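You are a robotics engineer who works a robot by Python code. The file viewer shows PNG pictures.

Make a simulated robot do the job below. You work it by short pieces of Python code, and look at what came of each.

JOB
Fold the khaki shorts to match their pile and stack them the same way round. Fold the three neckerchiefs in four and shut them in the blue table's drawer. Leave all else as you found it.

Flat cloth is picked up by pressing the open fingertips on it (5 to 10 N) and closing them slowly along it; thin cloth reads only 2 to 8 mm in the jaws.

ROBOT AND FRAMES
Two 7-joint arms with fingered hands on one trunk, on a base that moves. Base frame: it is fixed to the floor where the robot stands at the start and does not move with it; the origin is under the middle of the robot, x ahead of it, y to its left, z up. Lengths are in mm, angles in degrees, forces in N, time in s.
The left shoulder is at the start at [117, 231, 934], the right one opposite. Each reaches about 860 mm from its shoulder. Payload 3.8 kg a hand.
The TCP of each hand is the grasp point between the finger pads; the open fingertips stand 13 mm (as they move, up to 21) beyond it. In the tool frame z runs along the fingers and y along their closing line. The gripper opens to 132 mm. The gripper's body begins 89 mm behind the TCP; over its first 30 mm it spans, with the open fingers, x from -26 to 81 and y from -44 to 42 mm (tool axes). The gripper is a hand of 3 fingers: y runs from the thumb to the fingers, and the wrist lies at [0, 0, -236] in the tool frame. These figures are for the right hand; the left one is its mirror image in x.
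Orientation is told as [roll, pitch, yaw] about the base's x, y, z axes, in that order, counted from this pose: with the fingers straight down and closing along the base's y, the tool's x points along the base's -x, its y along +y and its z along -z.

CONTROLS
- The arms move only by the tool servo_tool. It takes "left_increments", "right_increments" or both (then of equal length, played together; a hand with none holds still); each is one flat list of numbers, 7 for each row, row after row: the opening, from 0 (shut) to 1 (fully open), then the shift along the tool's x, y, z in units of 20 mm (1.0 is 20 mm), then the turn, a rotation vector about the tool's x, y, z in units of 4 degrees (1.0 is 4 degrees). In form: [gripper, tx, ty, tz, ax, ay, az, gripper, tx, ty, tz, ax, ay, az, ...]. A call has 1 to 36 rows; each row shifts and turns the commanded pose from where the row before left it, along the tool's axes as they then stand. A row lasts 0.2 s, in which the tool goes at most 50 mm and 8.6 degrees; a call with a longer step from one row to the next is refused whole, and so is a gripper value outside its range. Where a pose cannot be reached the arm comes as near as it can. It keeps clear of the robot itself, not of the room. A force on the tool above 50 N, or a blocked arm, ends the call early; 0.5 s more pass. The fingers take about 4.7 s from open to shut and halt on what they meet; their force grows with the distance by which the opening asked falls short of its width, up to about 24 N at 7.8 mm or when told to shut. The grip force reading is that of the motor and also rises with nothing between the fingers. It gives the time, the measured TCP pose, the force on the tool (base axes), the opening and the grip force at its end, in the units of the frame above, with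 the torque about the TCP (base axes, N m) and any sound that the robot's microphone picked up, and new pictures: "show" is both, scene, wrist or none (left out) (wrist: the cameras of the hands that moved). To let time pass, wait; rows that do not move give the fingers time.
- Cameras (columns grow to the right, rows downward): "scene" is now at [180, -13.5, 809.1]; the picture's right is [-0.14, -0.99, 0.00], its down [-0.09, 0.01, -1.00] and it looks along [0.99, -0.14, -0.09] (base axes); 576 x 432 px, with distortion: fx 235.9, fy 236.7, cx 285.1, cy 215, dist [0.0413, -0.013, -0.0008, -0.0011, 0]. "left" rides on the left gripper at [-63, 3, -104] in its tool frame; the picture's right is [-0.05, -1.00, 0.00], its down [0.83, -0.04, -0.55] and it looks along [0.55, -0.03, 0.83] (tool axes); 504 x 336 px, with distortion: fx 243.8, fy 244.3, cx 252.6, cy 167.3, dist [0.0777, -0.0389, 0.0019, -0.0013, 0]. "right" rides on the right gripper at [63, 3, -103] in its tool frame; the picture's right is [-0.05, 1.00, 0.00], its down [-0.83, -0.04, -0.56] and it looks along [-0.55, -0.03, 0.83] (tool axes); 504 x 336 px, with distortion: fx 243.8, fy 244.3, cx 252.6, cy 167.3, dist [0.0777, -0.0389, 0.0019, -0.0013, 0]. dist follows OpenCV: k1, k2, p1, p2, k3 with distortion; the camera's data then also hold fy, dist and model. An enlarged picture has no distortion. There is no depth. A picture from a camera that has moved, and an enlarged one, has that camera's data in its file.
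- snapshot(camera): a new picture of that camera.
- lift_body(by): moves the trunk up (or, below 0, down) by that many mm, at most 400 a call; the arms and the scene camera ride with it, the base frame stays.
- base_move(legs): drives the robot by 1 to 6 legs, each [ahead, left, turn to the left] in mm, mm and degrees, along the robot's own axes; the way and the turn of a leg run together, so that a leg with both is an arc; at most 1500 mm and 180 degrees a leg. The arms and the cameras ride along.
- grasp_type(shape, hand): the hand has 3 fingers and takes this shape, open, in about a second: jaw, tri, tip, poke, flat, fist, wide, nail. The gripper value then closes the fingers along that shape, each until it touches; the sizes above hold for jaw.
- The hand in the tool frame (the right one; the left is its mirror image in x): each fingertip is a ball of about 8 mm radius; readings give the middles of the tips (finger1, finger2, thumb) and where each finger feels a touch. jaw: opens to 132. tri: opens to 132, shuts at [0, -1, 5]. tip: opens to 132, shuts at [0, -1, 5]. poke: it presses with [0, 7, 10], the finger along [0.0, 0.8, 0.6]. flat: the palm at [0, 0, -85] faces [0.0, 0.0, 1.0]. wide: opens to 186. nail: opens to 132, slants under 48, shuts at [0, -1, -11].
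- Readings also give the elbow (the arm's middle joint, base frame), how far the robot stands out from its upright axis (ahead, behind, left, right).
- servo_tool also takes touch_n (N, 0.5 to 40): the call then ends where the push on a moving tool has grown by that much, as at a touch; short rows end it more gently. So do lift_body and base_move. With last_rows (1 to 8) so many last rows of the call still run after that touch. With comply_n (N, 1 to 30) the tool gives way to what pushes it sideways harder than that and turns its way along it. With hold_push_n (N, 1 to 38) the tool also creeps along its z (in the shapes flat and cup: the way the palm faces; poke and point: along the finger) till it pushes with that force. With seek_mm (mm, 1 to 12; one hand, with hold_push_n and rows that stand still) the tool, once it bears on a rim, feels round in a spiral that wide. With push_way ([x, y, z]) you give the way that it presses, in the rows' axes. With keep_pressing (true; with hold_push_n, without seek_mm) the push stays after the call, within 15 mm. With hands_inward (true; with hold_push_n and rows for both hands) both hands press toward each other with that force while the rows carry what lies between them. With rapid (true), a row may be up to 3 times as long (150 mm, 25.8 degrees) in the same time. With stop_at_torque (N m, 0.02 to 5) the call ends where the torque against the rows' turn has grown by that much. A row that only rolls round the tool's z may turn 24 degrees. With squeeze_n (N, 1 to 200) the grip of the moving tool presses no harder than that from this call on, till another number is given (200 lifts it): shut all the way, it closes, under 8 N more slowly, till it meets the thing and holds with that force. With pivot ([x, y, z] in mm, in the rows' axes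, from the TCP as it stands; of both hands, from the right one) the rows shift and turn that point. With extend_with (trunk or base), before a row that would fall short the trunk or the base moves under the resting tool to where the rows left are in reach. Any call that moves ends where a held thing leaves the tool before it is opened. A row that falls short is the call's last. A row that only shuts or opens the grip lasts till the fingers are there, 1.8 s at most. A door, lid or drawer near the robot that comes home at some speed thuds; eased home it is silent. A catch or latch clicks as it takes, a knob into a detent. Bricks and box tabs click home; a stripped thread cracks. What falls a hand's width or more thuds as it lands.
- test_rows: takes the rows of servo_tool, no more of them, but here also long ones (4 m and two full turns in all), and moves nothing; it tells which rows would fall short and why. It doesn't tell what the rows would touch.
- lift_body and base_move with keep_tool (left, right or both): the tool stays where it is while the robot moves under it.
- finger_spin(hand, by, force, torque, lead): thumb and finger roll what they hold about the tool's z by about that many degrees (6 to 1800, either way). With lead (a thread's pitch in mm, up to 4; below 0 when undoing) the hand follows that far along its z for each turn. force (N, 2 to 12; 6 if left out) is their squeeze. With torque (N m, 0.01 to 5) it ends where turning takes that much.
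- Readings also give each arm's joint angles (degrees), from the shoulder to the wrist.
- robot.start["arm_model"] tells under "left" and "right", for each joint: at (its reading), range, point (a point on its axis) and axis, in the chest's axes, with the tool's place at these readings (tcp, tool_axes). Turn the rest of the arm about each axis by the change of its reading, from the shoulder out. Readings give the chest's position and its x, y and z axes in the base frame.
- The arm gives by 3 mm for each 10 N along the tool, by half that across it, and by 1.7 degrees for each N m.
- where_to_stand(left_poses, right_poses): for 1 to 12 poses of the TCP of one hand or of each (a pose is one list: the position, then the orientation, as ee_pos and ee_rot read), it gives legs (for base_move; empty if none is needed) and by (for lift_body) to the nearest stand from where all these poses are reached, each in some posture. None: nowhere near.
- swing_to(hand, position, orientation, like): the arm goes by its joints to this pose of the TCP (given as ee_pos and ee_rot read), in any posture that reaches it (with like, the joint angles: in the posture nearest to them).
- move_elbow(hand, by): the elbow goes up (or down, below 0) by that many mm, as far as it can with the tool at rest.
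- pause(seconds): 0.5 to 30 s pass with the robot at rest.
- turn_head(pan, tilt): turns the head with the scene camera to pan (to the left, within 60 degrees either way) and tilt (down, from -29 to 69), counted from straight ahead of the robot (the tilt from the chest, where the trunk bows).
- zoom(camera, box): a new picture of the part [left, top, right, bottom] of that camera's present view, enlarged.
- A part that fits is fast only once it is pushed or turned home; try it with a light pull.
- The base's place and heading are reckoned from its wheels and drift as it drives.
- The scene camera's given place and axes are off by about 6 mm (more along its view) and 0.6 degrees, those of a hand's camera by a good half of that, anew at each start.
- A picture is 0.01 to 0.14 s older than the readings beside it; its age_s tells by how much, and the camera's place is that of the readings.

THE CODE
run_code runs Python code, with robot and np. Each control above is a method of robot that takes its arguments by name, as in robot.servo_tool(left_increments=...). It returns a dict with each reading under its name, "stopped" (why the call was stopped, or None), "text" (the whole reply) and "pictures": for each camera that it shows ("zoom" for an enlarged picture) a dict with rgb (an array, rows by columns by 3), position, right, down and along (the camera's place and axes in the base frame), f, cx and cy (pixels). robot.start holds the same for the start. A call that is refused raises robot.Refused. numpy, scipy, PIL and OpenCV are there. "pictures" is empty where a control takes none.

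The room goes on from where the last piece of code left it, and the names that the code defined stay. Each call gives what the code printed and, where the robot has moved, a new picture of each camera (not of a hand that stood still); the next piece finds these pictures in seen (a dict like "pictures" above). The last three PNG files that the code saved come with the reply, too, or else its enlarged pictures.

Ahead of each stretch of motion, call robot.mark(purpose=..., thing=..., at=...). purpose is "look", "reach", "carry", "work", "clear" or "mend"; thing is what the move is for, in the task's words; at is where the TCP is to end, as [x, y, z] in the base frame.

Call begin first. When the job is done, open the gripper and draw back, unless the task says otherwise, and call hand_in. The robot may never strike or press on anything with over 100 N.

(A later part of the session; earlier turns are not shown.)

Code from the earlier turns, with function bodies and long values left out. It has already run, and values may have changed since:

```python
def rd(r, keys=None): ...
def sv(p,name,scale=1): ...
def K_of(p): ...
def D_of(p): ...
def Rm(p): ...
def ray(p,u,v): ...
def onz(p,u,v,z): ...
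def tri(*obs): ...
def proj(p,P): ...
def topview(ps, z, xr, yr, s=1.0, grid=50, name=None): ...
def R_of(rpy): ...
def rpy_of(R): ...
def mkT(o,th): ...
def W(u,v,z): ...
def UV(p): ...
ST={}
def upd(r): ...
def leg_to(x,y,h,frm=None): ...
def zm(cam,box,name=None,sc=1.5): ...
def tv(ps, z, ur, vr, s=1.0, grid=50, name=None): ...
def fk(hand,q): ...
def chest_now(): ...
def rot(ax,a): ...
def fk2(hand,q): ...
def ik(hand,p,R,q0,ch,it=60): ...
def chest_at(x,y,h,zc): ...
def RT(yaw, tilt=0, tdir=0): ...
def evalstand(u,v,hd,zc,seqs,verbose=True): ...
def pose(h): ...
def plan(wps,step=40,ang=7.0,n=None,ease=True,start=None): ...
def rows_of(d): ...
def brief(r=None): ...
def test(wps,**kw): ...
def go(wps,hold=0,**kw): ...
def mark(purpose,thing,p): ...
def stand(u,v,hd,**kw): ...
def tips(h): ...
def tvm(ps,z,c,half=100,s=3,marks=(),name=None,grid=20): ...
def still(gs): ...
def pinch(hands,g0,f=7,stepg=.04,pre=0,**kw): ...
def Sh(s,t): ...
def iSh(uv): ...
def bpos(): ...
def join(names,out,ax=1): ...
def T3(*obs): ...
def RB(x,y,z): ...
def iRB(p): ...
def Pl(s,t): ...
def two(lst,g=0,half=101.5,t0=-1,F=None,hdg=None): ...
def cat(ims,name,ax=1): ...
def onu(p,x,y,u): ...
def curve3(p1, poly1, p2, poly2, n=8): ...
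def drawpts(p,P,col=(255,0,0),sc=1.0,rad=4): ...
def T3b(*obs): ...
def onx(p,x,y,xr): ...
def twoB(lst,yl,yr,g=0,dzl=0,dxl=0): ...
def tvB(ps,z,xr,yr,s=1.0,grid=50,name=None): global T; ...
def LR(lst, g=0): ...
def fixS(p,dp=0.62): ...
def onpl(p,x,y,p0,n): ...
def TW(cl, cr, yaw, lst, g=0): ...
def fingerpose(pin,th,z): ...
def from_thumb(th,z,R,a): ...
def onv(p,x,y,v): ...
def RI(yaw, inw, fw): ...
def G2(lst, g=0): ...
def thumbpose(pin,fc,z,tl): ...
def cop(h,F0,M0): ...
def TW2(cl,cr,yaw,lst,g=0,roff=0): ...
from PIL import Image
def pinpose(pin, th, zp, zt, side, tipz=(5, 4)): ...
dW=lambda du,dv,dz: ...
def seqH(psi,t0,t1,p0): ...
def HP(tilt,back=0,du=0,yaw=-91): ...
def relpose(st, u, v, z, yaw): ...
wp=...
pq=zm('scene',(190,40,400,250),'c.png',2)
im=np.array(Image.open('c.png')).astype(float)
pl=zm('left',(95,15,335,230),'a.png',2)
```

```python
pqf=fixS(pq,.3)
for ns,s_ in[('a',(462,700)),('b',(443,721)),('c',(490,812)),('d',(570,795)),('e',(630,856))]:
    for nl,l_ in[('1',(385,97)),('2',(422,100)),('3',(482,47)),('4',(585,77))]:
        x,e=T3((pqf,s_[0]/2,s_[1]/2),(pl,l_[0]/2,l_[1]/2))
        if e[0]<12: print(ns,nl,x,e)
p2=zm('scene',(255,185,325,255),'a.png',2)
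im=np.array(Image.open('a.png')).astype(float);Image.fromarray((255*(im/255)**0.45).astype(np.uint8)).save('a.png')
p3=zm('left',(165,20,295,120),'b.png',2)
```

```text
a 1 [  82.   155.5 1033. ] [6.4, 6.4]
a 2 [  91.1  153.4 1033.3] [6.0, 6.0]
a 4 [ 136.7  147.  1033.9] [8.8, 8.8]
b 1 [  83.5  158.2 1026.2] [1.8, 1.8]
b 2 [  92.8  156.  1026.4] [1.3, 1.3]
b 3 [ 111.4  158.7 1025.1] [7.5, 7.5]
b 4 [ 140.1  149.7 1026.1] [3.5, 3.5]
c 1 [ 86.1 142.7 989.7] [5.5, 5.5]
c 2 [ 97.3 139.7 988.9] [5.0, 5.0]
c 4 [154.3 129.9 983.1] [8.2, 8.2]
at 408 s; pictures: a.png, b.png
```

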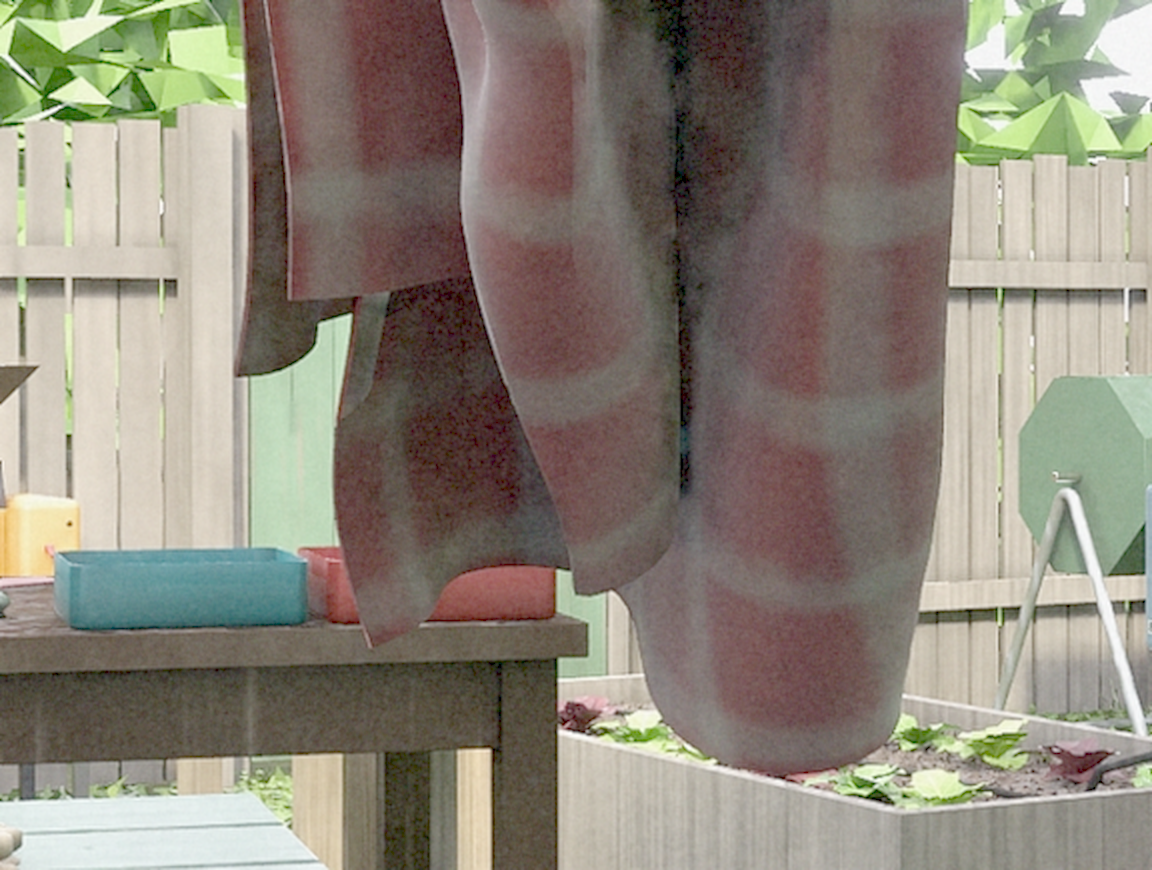

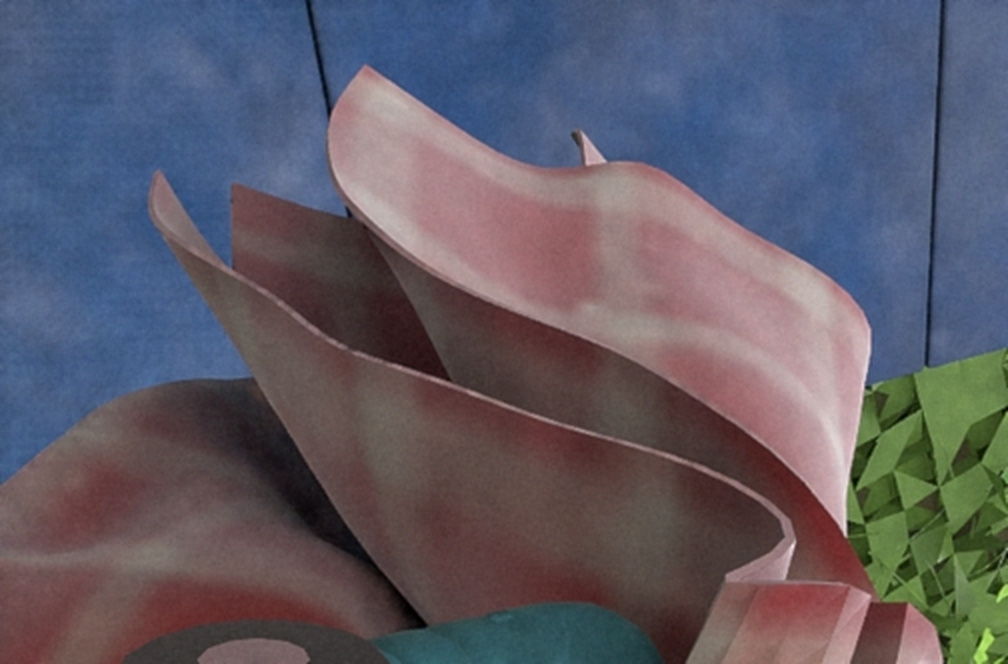

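```python
b=bpos();zc=ST['chest position'][2];print(b,zc,ST['trunk travel left (down, up)'])
print('left present');evalstand(*b,zc,{'left':[(W(100,150,1165),RT(30,20,-20)),(W(110,150,1165),RT(-40,20,-20)),(W(120,150,1165),RT(-110,20,-20))]})
evalstand(*b,zc,{'left':[(W(100,130,1165),RT(120,20,-20)),(W(95,110,1165),RT(165,20,-20))]})
print('right grab, cam below');evalstand(*b,zc,{'right':[(W(0,0,950),RT(50,40,70)),(W(50,140,1000),RT(75,80,75)),(W(40,90,1190),RT(105,60,25))]})
print('right grab, cam top');evalstand(*b,zc,{'right':[(W(0,0,950),RT(-40,20,70)),(W(0,50,980),RT(-90,50,70)),(W(50,140,1000),RT(-105,80,75)),(W(40,90,1190),RT(-70,60,25))]})
for fam in(90,-90):
  print('lay',fam)
  sq=lambda v,inw:[(W(u,v,z),RT(fam+inw,t,inw)) for u,z,t in[(40,1000,30),(40,1160,50),(190,990,45),(110,920,45),(30,830,45)]]
  evalstand(*b,zc,{'right':([(W(0,0,950),RT(-30))] if fam<0 else [(W(0,0,950),RT(60))])+sq(45,10),'left':([(W(0,330,950),RT(0))] if fam<0 else [])+sq(340,-10)})
```

```text
[-481.1  280.2  -20.4] 1117.5 [-416.0, 66.0]
left present
  l rel [ 590.   81. 1165.] ext 526 err 0.0 0.0 [131.  48. -68.  76. -88. 101.  18.] elb [ -38.  446. 1270.]
  l rel [ 599.   84. 1165.] ext 533 err 0.2 0.0 [130.  47. -67.  73. -89. 101. -54.] elb [ -38.  443. 1268.]
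  l rel [ 609.   87. 1165.] ext 540 err 0.2 0.0 [ 130.   47.  -68.   71.  -90.  101. -126.] elb [ -37.  440. 1267.]
  l rel [ 597.   62. 1165.] ext 537 err 0.1 0.0 [132.  45. -69.  72. -89. 101. 107.] elb [ -42.  426. 1273.]
  l rel [ 599.   41. 1165.] ext 546 err 0.0 0.0 [133.  41. -69.  68. -89. 100. 152.] elb [ -46.  407. 1275.]
right grab, cam below
  r rel [549. -95. 950.] ext 478 err 0.0 0.0 [  81.   58.  -41.   91.  106.  -76. -115.] elb [-326. -237. 1059.]
  r rel [ 547.   54. 1000.] ext 507 err 0.0 0.0 [  71.   35.  -29.   82.  119.  -62. -152.] elb [-288. -159.  960.]
  r rel [ 555.    3. 1190.] ext 394 err 0.0 0.0 [ 105.   59.  -43.  113.   73.  -66. -133.] elb [-293. -217. 1171.]
right grab, cam top
  r rel [549. -95. 950.] ext 482 err 0.0 0.0 [ 93.  54. -51.  90.  96. -89. -15.] elb [-284. -212. 1099.]
  r rel [531. -48. 980.] ext 461 err 0.1 0.0 [ 79.  57. -40.  96. 111. -68.  28.] elb [-326. -236. 1053.]
  r rel [ 547.   54. 1000.] ext 507 err 0.0 0.0 [ 73.  39. -35.  82. 126. -58.  25.] elb [-289. -172.  977.]
  r rel [ 555.    3. 1190.] ext 393 err 0.0 0.0 [110.  63. -50. 113.  75. -61.  43.] elb [-306. -222. 1194.]
lay 90
  r rel [549. -95. 950.] ext 498 err 0.0 0.0 [ 103.   46.  -60.   85.   89. -101. -109.] elb [-240. -169. 1129.]
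  r rel [ 570.  -39. 1000.] ext 425 err 0.1 0.0 [ 102.   52.  -57.  105.   73.  -82. -136.] elb [-265. -196. 1134.]
  r rel [ 570.  -39. 1160.] ext 400 err 0.0 0.0 [ 109.   59.  -47.  111.   71.  -79. -132.] elb [-290. -212. 1187.]
  r rel [711.  13. 990.] ext 520 err 0.0 0.0 [ 101.   39.  -59.   78.   61.  -61. -148.] elb [-222. -143. 1106.]
  r rel [636. -14. 920.] ext 442 err 0.0 0.0 [  90.   48.  -61.  101.   50.  -61. -133.] elb [-268. -192. 1066.]
  r rel [561. -42. 830.] ext 382 err 0.0 0.0 [  77.   53.  -65.  115.   33.  -60. -122.] elb [-319. -219. 1015.]
  l rel [ 468.  238. 1000.] ext 288 err 0.1 0.0 [ 109.   86.  -70.  136. -103.   86.   87.] elb [ -76.  660. 1208.]
  l rel [ 468.  238. 1160.] ext 282 err 0.0 0.0 [ 125.   88.  -60.  137. -101.   97.   86.] elb [ -96.  662. 1253.]
  l rel [608. 290. 990.] ext 371 err 0.0 0.0 [ 101.   83.  -74.  118. -125.   71.   78.] elb [ -65.  653. 1181.]
  l rel [533. 262. 920.] ext 297 err 0.0 0.0 [  94.   83.  -78.  134. -139.   76.   95.] elb [ -65.  660. 1156.]
  l rel [458. 234. 830.] ext 257 err 1.5 0.2 [  57.   68.  -56.  142. -162.   93.   92.] elb [ -87.  663. 1009.]
lay -90
  r rel [549. -95. 950.] ext 498 err 0.0 0.0 [ 102.   45.  -59.   85.   88. -102.  -19.] elb [-240. -168. 1125.]
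  r rel [ 570.  -39. 1000.] ext 425 err 0.2 0.0 [ 98.  50. -52. 105.  71. -85.  43.] elb [-262. -193. 1117.]
  r rel [ 570.  -39. 1160.] ext 401 err 0.0 0.0 [106.  56. -42. 111.  69. -83.  46.] elb [-281. -208. 1170.]
  r rel [711.  13. 990.] ext 520 err 0.0 0.0 [ 99.  38. -55.  78.  58. -64.  31.] elb [-222. -140. 1093.]
  r rel [636. -14. 920.] ext 442 err 0.0 0.0 [ 87.  46. -57. 101.  48. -64.  44.] elb [-269. -189. 1048.]
  r rel [561. -42. 830.] ext 383 err 0.0 0.0 [ 73.  51. -60. 115.  33. -62.  54.] elb [-325. -215.  997.]
  l rel [434. 214. 950.] ext 365 err 0.1 0.0 [100.  77. -65. 119. -80.  92.  -3.] elb [ -46.  625. 1171.]
  l rel [ 468.  238. 1000.] ext 288 err 0.0 0.0 [ 104.   85.  -64.  136. -103.   88.  -93.] elb [ -72.  659. 1196.]
  l rel [ 468.  238. 1160.] ext 282 err 0.0 0.0 [ 120.   87.  -55.  137. -102.   99.  -95.] elb [ -89.  658. 1244.]
  l rel [608. 290. 990.] ext 372 err 0.0 0.0 [  97.   83.  -68.  118. -126.   73. -104.] elb [ -63.  654. 1168.]
  l rel [533. 262. 920.] ext 297 err 0.0 0.0 [  89.   82.  -72.  134. -139.   78.  -87.] elb [ -65.  662. 1143.]
  l rel [458. 234. 830.] ext 257 err 1.4 0.2 [  57.   68.  -56.  142. -162.   93.  -88.] elb [ -87.  663. 1009.]
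at 408 s; pictures: none, as the robot has not moved
```

```python
mark('mend','red neckerchief',W(65,185,1000))
wp={'left':[(W(100,146,1165),RT(20,21,-25),0),(W(113,143,1165),RT(-45,18,-20),0),(W(125,140,1165),RT(-110,15,-20),0)],
    'right':[(W(5,-10,950),RT(-20,20,70),.36),(W(25,20,985),RT(-65,52,76),.36),(W(45,65,1008),RT(-100,80,80),.36)]}
r=test(wp,ang=8.3)
if 'every row' in r['text']:
    r=go(wp,ang=8.3,hold=3)
    pq=zm('scene',(190,90,400,290),'c.png',2)
    im=np.array(Image.open('c.png')).astype(float);Image.fromarray((255*(im/255)**0.55).astype(np.uint8)).save('c.png')
    pr=zm('right',(0,0,504,336),'b.png',2)
    pl=zm('left',(95,0,375,230),'a.png',2)
```

```text
24 rows: every row is in reach
left fingertips at the last pose, as now bent (base frame): [[855.0, -249.0, 1164.0], [867.0, -228.0, 1163.0], [849.0, -230.0, 1162.0]]
right fingertips at the last pose, as now bent (base frame): [[783.0, -289.0, 1018.0], [781.0, -293.0, 995.0], [737.0, -271.0, 1007.0]]
t 413.3 stopped None
  l uvz [ 125.1  139.7 1164.8] rpyT [  15.    -0.2 -109.9] F [-0.5, -0.2, -0.5] open 6.1 ff 24.2 q [131, 40, -68, 57, -89, 104, -133]
  r uvz [  44.7   65.2 1007.5] rpyT [  0.2  79.9 -99.8] F [-1.4, 1.3, 1.7] open 47.8 ff 0.0 q [77, 44, -35, 69, 136, -74, 15]
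   left_mean force [-0.61, -0.23, -0.61]
   right_mean force [-1.42, 1.24, 1.91]
   left joints allow a turn about the tool's z of [40.0, -300.0]
   right joints allow a turn about the tool's z of [170.0, -190.0]
at 414 s; pictures: scene, right, left, c.png, b.png, a.png
```

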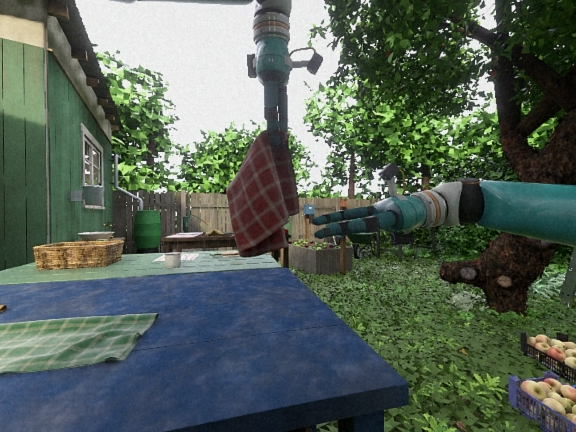

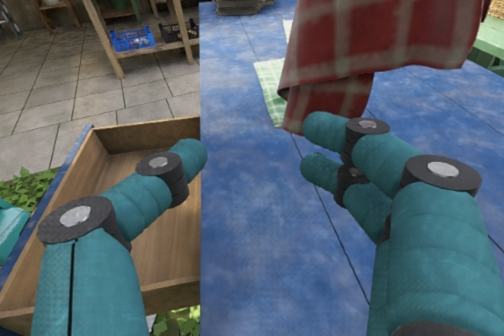

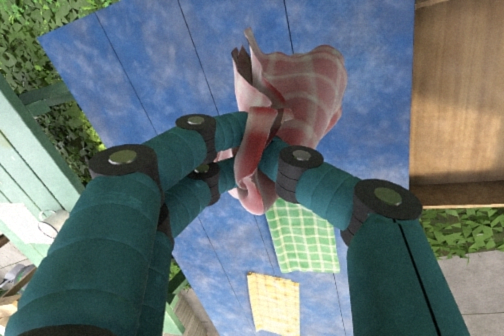

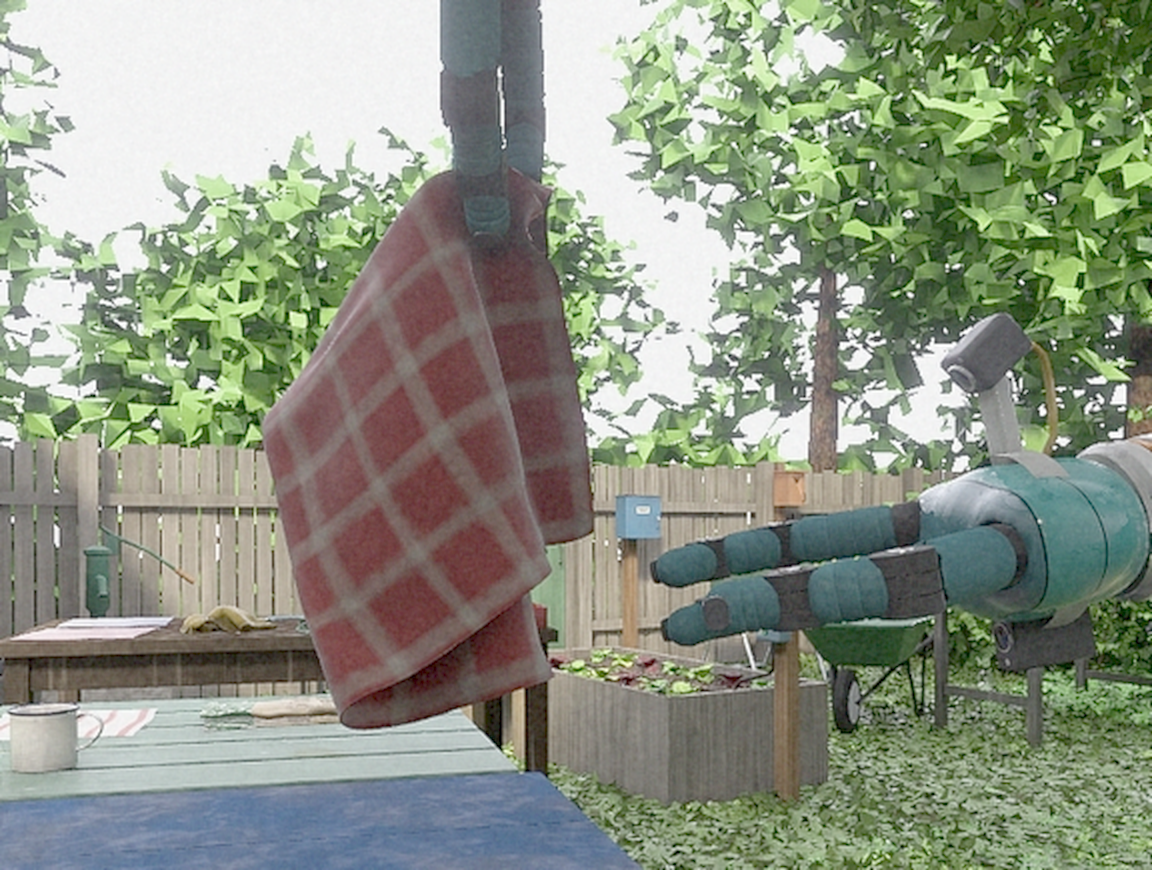

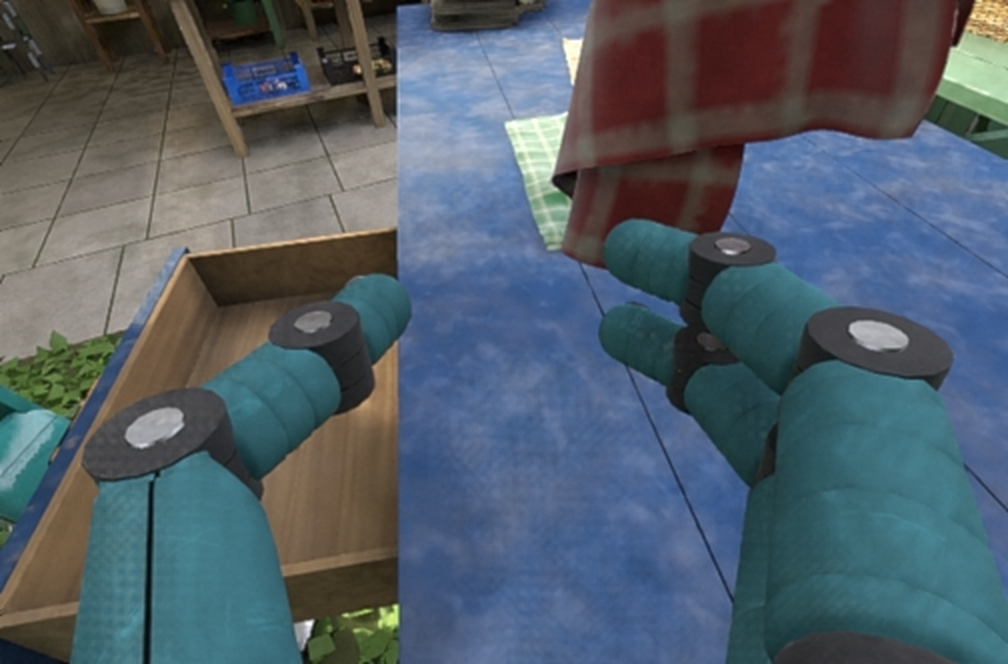

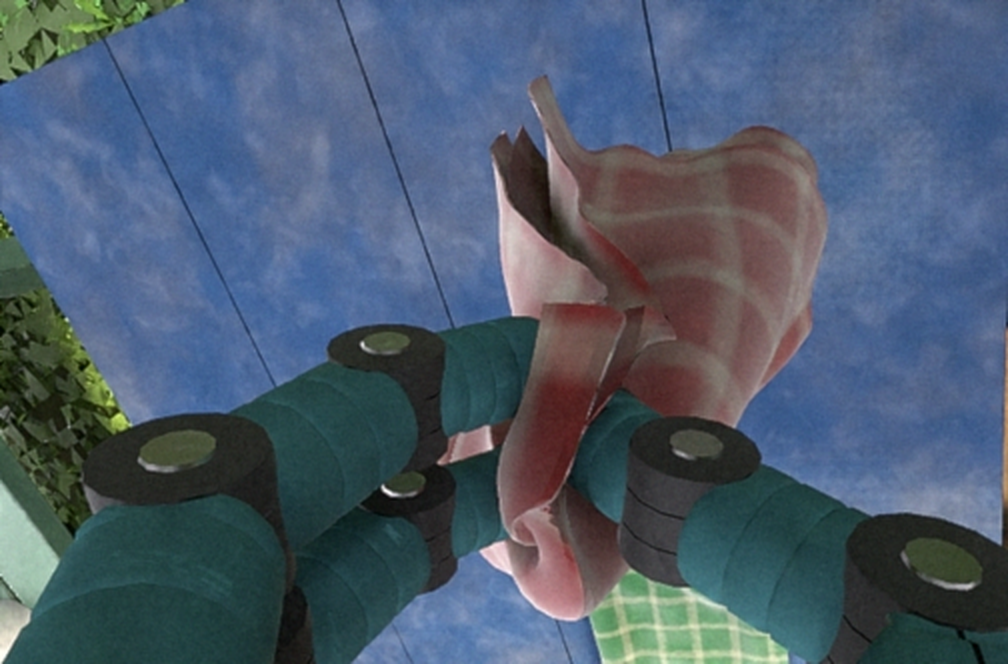

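```python
pqf=fixS(pq,.3)
print('lowR corner',[T3((pqf,552/2,678/2),(pr,x/2,y/2)) for x,y in[(727,220),(722,240),(716,255)]])
print('lowR edge top',[T3((pqf,531/2,592/2),(pr,x/2,y/2)) for x,y in[(744,147),(738,175)]])
print('crease end',T3((pqf,345/2,722/2),(pr,565/2,252/2)),T3((pqf,345/2,722/2),(pr,553/2,180/2)))
print('topR',T3((pqf,590/2,535/2),(pr,915/2,137/2)),T3((pqf,590/2,535/2),(pl,543/2,76/2)),T3((pr,915/2,137/2),(pl,543/2,76/2)))
print('bulge',T3((pqf,550/2,572/2),(pr,553/2,180/2)),T3((pqf,550/2,572/2),(pr,640/2,160/2)))
print('thumb check',T3((pqf,688/2,625/2),(pr,383/2,305/2)),[UV(t) for t in tips('right')])
p2=zm('right',(260,30,420,160),'a.png',2)
im=np.array(Image.open('a.png')).astype(float);Image.fromarray((255*(im/255)**0.6).astype(np.uint8)).save('a.png')
p3=zm('scene',(225,190,335,270),'b.png',2)
im=np.array(Image.open('b.png')).astype(float);Image.fromarray((255*(im/255)**0.55).astype(np.uint8)).save('b.png')
```

```text
lowR corner [(array([128.6, 105.9, 980.8]), [13.4, 13.4]), (array([127.9, 104.6, 977.5]), [9.9, 9.9]), (array([126.6, 103.8, 975.2]), [7.2, 7.2])]
lowR edge top [(array([ 130.3,  110.6, 1011.6]), [6.9, 6.9]), (array([ 129.6,  109.2, 1007.7]), [2.7, 2.7])]
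crease end (array([ 95.7, 182.9, 950.4]), [10.7, 10.7]) (array([ 90.3, 192.2, 966.5]), [6.6, 6.6])
topR (array([ 150.3,   75.6, 1031.5]), [2.0, 2.0]) (array([ 148.4,   79.3, 1029.9]), [3.7, 3.7]) (array([ 151.3,   80.7, 1031.4]), [2.9, 2.9])
bulge (array([  70.1,  116.8, 1014.6]), [0.7, 0.7]) (array([  95.7,  110.7, 1016.9]), [2.5, 2.5])
thumb check (array([ 13.3,  87.3, 999.1]), [0.6, 0.6]) [array([  77.9,   67.9, 1018.1]), array([ 76.4,  62.5, 995.1]), array([  13.3,   74.7, 1006.1])]
at 414 s; pictures: a.png, b.png
```

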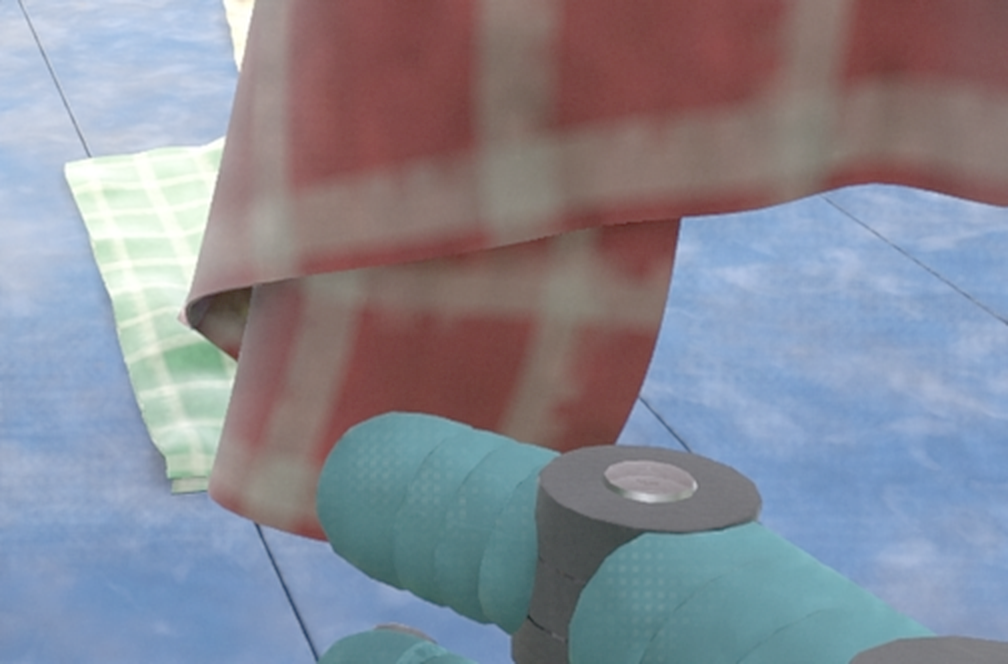

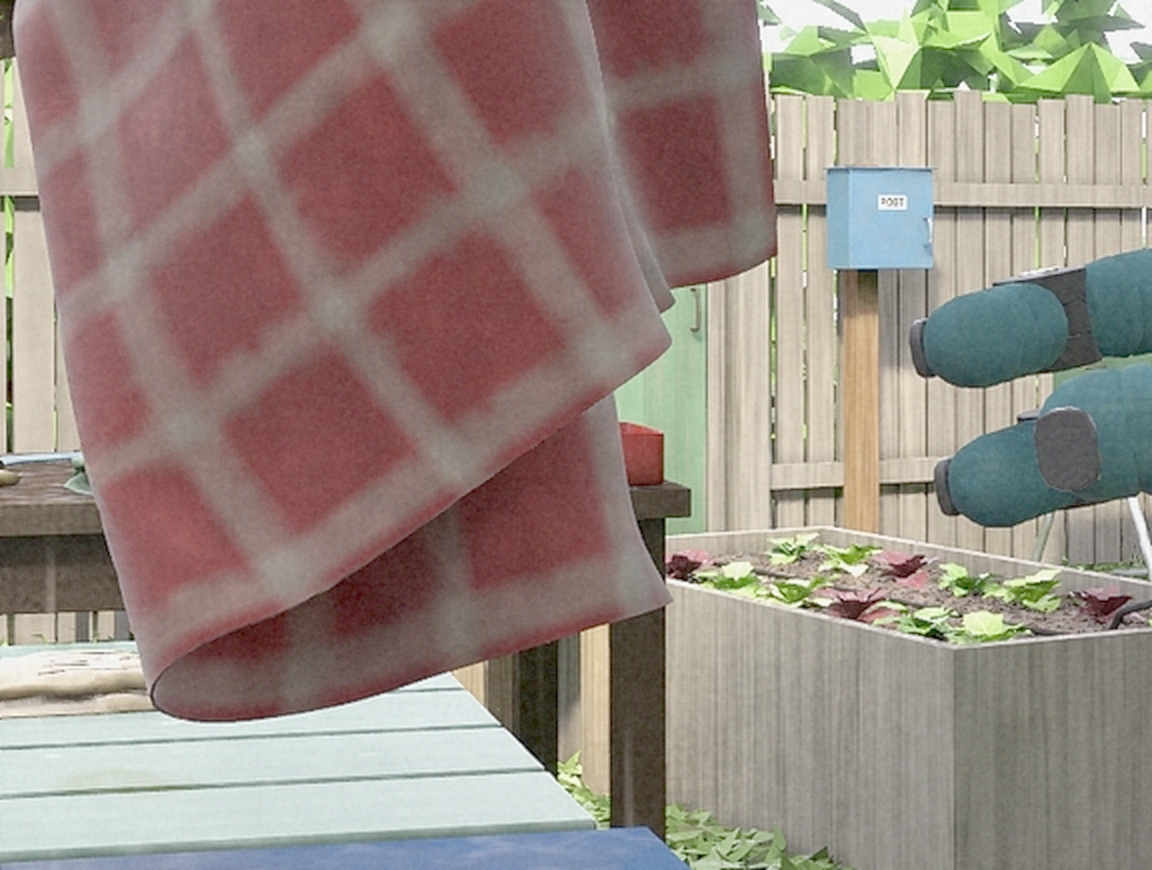

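```python
wp={'left':[(W(35,195,1165),RT(-146,8,-20),0)],
    'right':[(W(33,85,1000),RT(-80,82,100),.36)]}
r=test(wp)
if 'every row' in r['text']:
    r=go(wp,n=8,hold=3)
    pq=zm('scene',(140,110,350,290),'c.png',2)
    im=np.array(Image.open('c.png')).astype(float);Image.fromarray((255*(im/255)**0.55).astype(np.uint8)).save('c.png')
    pr=zm('right',(120,0,420,200),'b.png',2)
    im=np.array(Image.open('b.png')).astype(float);Image.fromarray((255*(im/255)**0.7).astype(np.uint8)).save('b.png')
    pl=zm('left',(150,0,400,167),'a.png',2)
```

```text
7 rows: every row is in reach
left fingertips at the last pose, as now bent (base frame): [[773.0, -168.0, 1161.0], [795.0, -159.0, 1163.0], [779.0, -151.0, 1163.0]]
right fingertips at the last pose, as now bent (base frame): [[785.0, -259.0, 1011.0], [784.0, -263.0, 987.0], [720.0, -257.0, 1000.0]]
t 416.2 stopped None
  l uvz [  34.9  194.7 1164.9] rpyT [   6.5    4.5 -145.4] F [-0.3, -0.3, -0.8] open 5.9 ff 23.7 q [133, 53, -70, 82, -73, 106, -153]
  r uvz [  32.9   85.  1000.5] rpyT [ -1.6  82.1 -81.7] F [-2.4, 0.7, 2.3] open 47.8 ff 0.0 q [89, 30, -38, 38, 138, -102, 2]
   left_mean force [-0.27, -0.27, -0.64]
   right_mean force [-2.17, 0.85, 2.2]
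   left joints allow a turn about the tool's z of [20.0, -340.0]
   right joints allow a turn about the tool's z of [180.0, -180.0]
at 417 s; pictures: scene, right, left, c.png, b.png, a.png
```

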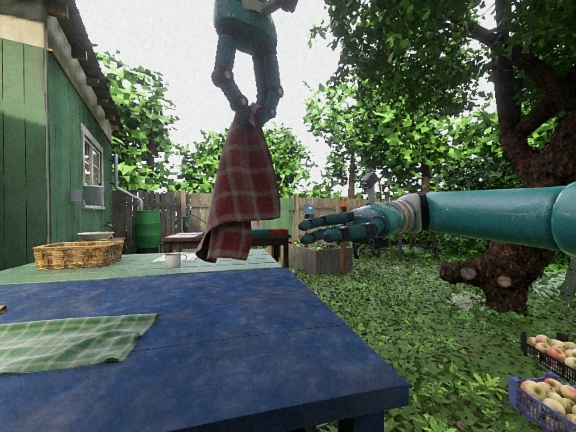

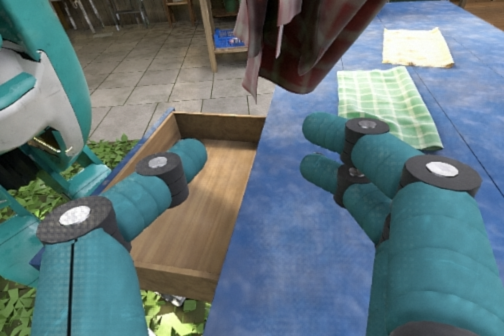

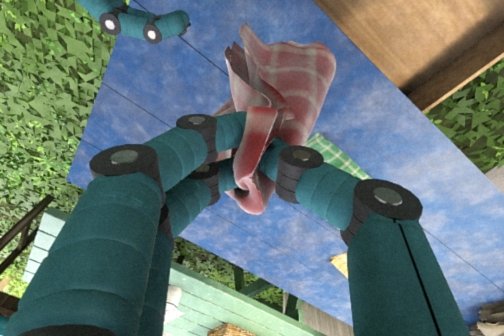

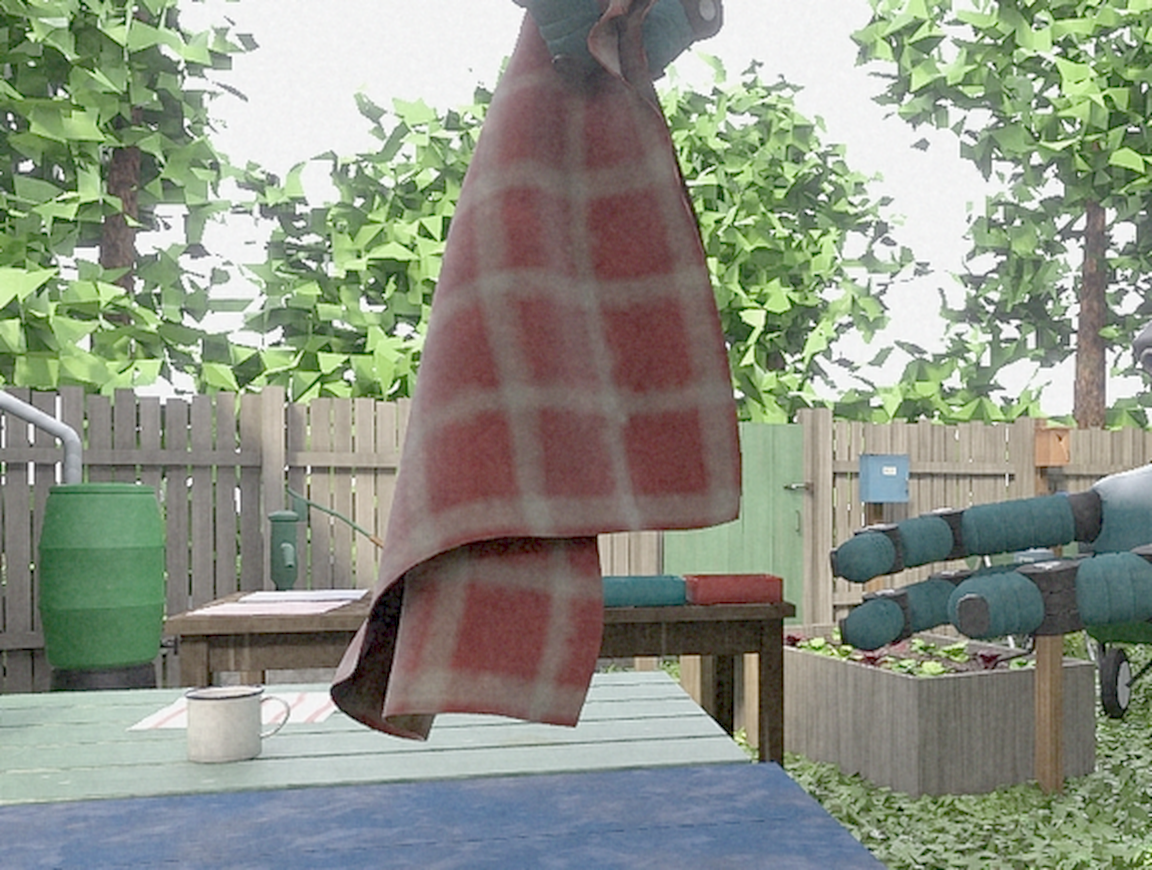

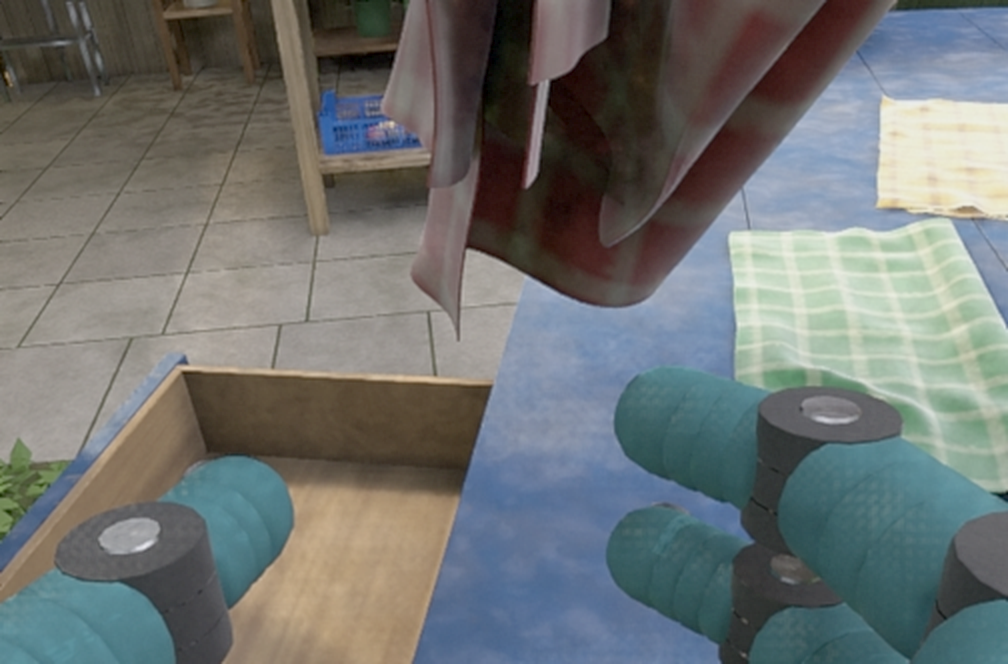

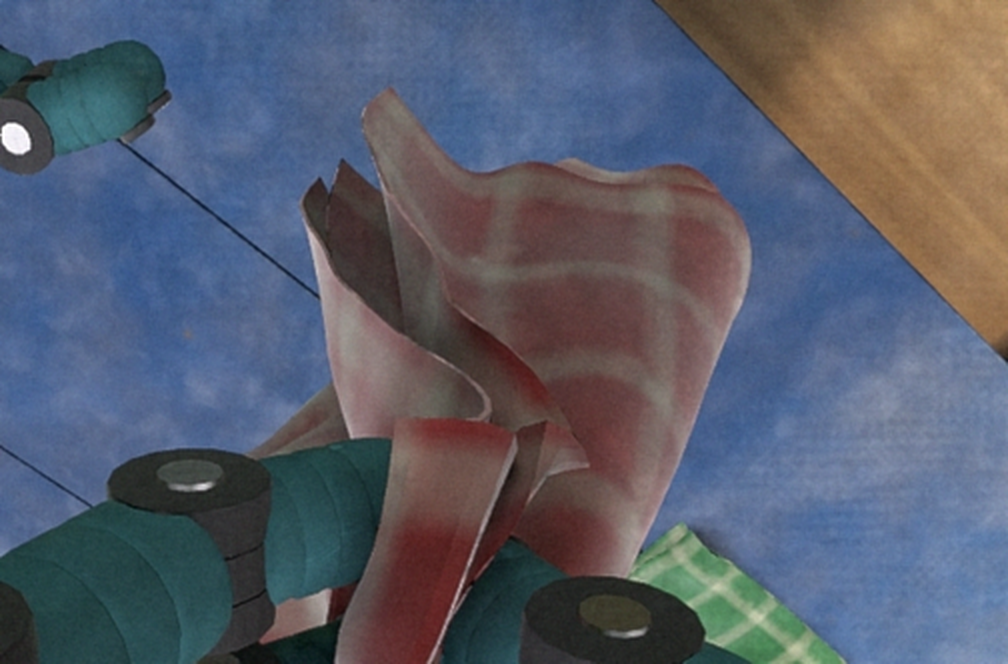

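```python
pqf=fixS(pq,.3)
c1=T3((pqf,576/2,726/2),(pr,458/2,340/2));print('corner',c1)
print('bulge bottom',T3((pqf,384/2,716/2),(pr,411/2,275/2)))
print('edge',[T3((pqf,603/2,610/2),(pr,x/2,y/2)) for x,y in[(468,235),(472,200)]])
print('topR',T3((pqf,739/2,519/2),(pr,430/2,187/2)),T3((pl,391/2,90/2),(pr,430/2,187/2)))
print('lowL',T3((pl,343/2,160/2),(pr,527/2,187/2)),'topL',T3((pl,320/2,178/2),(pr,533/2,83/2)))
print('finger check',T3((pqf,862/2,557/2),(pr,668/2,415/2)),[UV(t) for t in tips('right')])
```

```text
corner (array([ 15.4, 192.9, 970.5]), [2.7, 2.7])
bulge bottom (array([ -5.2, 238.2, 974.3]), [2.5, 2.5])
edge [(array([  20.7,  184.9, 1001.3]), [3.1, 3.1]), (array([  21.1,  186.2, 1004.9]), [6.9, 6.9])]
topR (array([  20.7,  146.4, 1025.4]), [2.4, 2.4]) (array([  19.2,  154.2, 1025.4]), [0.2, 0.2])
lowL (array([  37.3,  153.6, 1025.3]), [0.7, 0.7]) topL (array([  38.3,  152.2, 1042.8]), [0.6, 0.6])
finger check (array([  62.6,   94.7, 1012. ]), [2.1, 2.1]) [array([  63.3,   98.4, 1011.3]), array([ 63.4,  93.7, 988.1]), array([1.000e-01, 8.330e+01, 9.994e+02])]
at 417 s; pictures: none, as the robot has not moved
```

```python
tg=W(10,207,991);Rg=RT(-77,87,103)
mark('mend','red neckerchief',tg)
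wp={'right':[(tg-Rg[:,2]*55,Rg,.32),(tg,Rg,.32)]}
r=test(wp)
if 'every row' in r['text']:
    r=go(wp,n=7)
    pr=zm('right',(120,30,420,230),'a.png',1.5)
    pq=zm('scene',(180,180,320,285),'b.png',1.5)
```

```text
5 rows: every row is in reach
right fingertips at the last pose, as now bent (base frame): [[793.0, -135.0, 1003.0], [793.0, -136.0, 979.0], [728.0, -134.0, 990.0]]
t 419.2 stopped None
  l uvz [  35.   194.6 1165. ] rpyT [   6.5    4.5 -145.9] F [-0.6, -0.5, -0.4] open 5.9 ff 23.9 q [133, 53, -70, 82, -73, 106, -154]
  r uvz [ 10.3 207.2 990.5] rpyT [  3.  87. -74.] F [-2.4, 1.1, 2.5] open 41.4 ff 0.0 q [83, 24, -40, 56, 139, -86, 6]
   right joints allow a turn about the tool's z of [170.0, -180.0]
at 420 s; pictures: scene, right, a.png, b.png
```

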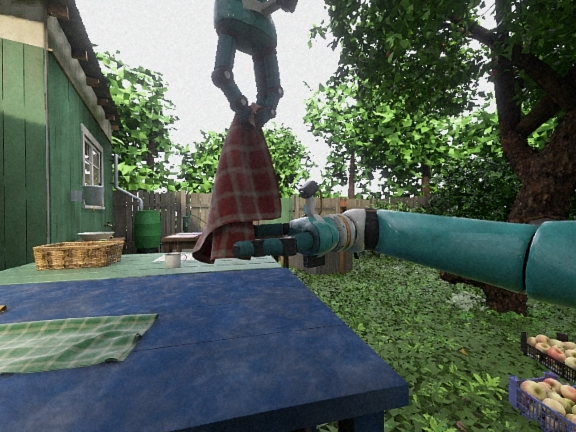

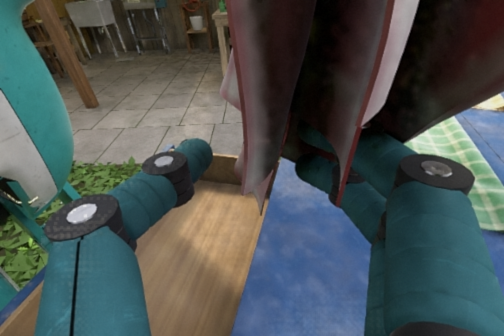

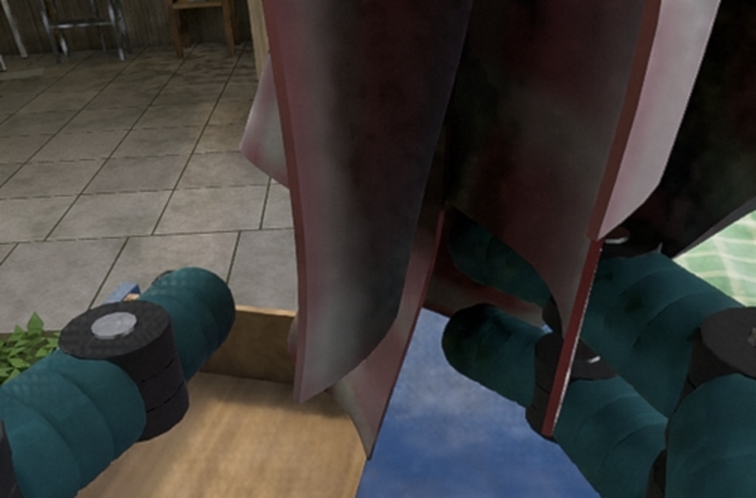

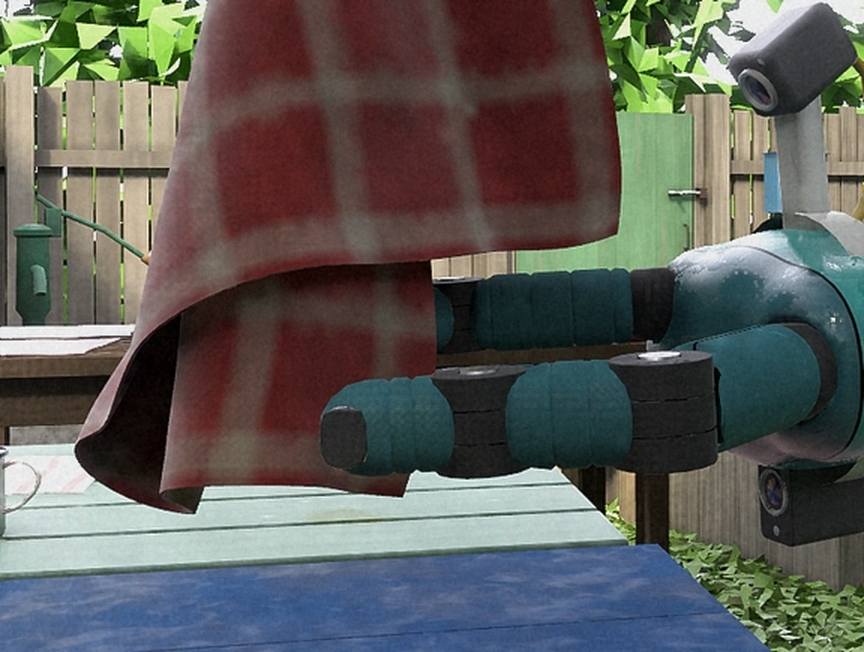

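```python
p0,R0=pose('right')
r=go({'right':[(p0+[0,0,2]+R0[:,2]*2,R0,0)]},n=1)
r=upd(robot.servo_tool(right_increments=still([0])));brief(r)
pr=zm('right',(120,30,420,230),'a.png',1.5)
pq=zm('scene',(180,180,320,285),'b.png',1.5)
```

```text
t 421.6 stopped None
  l uvz [  35.1  194.6 1164.9] rpyT [   6.5    4.5 -145.8] F [-0.6, -0.5, -0.4] open 5.9 ff 23.8 q [133, 53, -70, 82, -73, 106, -154]
  r uvz [ 10.2 208.9 992.5] rpyT [  2.6  87.  -74.4] F [-2.0, 1.2, 2.3] open 28.8 ff 0.0 q [83, 24, -40, 56, 139, -86, 6]
   right joints allow a turn about the tool's z of [170.0, -190.0]
t 422.4 stopped None
  l uvz [  35.1  194.6 1164.9] rpyT [   6.5    4.5 -145.8] F [-0.6, -0.5, -0.4] open 5.9 ff 24.2 q [133, 53, -70, 82, -73, 106, -154]
  r uvz [ 10.  209.  992.5] rpyT [  2.8  87.  -74.1] F [-1.9, 1.3, 2.3] open 4.6 ff 0.1 q [83, 24, -40, 56, 139, -86, 6]
   left_mean force [-0.56, -0.5, -0.45]
   right_mean force [-2.01, 1.06, 2.26]
   right joints allow a turn about the tool's z of [170.0, -190.0]
at 422 s; pictures: scene, right, a.png, b.png
```

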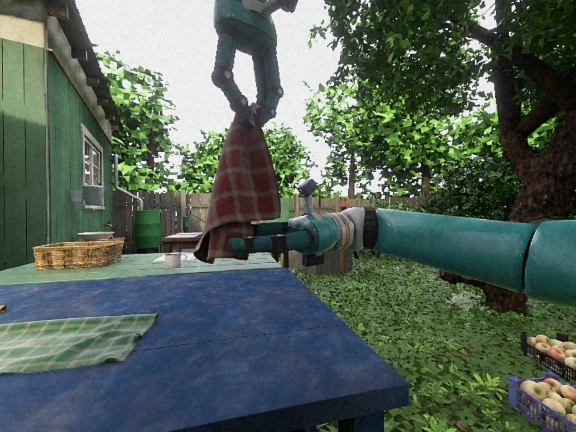

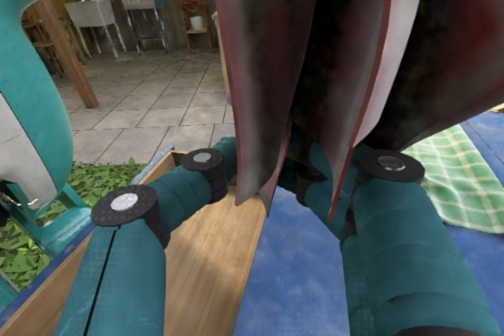

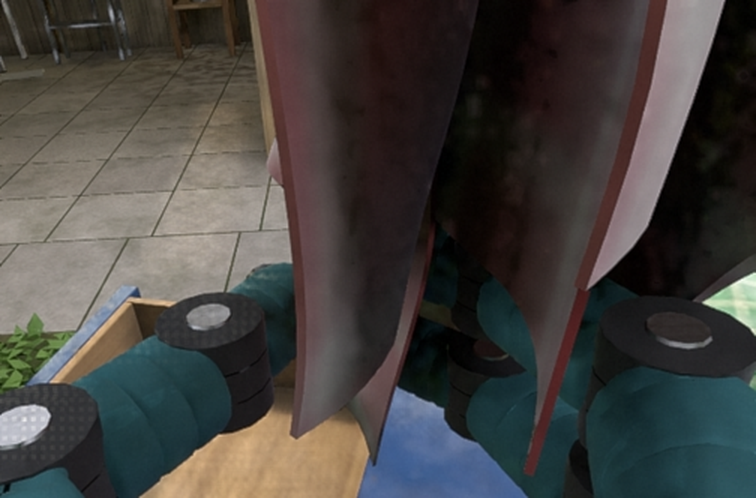

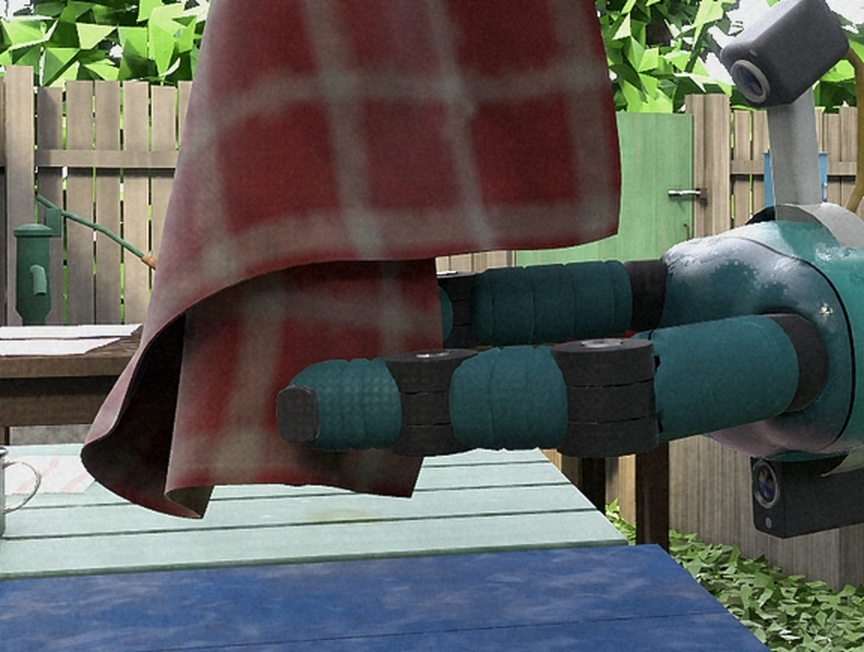

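```python
r=upd(robot.servo_tool(right_increments=still([0,0,0])));brief(r)
pL,RL=pose('left')
wp={'right':[(W(0,140,1025),RT(-77,75,100),0),(W(20,85,1100),RT(-77,45,80),0),(W(50,85,1190),RT(-77,40,30),0)],
    'left':[(W(40,205,1150),RT(-135,8,-20),0),(W(55,225,1125),RT(-115,10,-30),0),(W(65,225,1125),RT(-100,15,-50),0)]}
r2=test(wp,step=30)
if r['right_finger_force']>15 and 'every row' in r2['text']:
    mark('mend','red neckerchief',W(50,85,1190))
    r=go(wp,step=30,hold=1)
    pq=zm('scene',(140,20,400,290),'c.png',2)
    im=np.array(Image.open('c.png')).astype(float);Image.fromarray((255*(im/255)**0.55).astype(np.uint8)).save('c.png')
    pr=zm('right',(0,0,504,336),'b.png',1.5)
```

```text
t 423.3 stopped None
  l uvz [  35.   194.6 1164.7] rpyT [   6.5    4.5 -145.9] F [-0.7, -0.4, -1.0] open 5.9 ff 24.0 q [133, 53, -70, 82, -73, 106, -154]
  r uvz [ 10.1 208.9 992.6] rpyT [  2.8  87.  -74.1] F [-1.7, 1.0, 2.9] open 0.0 ff 23.9 q [83, 24, -40, 56, 139, -86, 6]
   left_mean force [-0.63, -0.46, -0.64]
   right_mean force [-1.96, 1.05, 2.47]
   right joints allow a turn about the tool's z of [170.0, -190.0]
14 rows: every row is in reach
left fingertips at the last pose, as now bent (base frame): [[820.0, -150.0, 1125.0], [829.0, -128.0, 1121.0], [812.0, -133.0, 1123.0]]
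right fingertips at the last pose, as now bent (base frame): [[775.0, -255.0, 1190.0], [775.0, -279.0, 1186.0], [768.0, -267.0, 1185.0]]
t 426.8 stopped None
  l uvz [  65.2  224.4 1126.5] rpyT [  11.6   -9.9 -100.9] F [-1.8, -3.6, 2.2] open 5.4 ff 24.1 q [127, 65, -71, 93, -74, 93, -110]
  r uvz [  50.2   86.2 1190.1] rpyT [ 38.7  10.7 -73. ] F [1.9, 4.3, -2.8] open 0.0 ff 24.0 q [119, 53, -51, 90, 93, -80, 35]
   left joints allow a turn about the tool's z of [60.0, -290.0]
   right joints allow a turn about the tool's z of [140.0, -200.0]
at 427 s; pictures: scene, right, left, c.png, b.png
```

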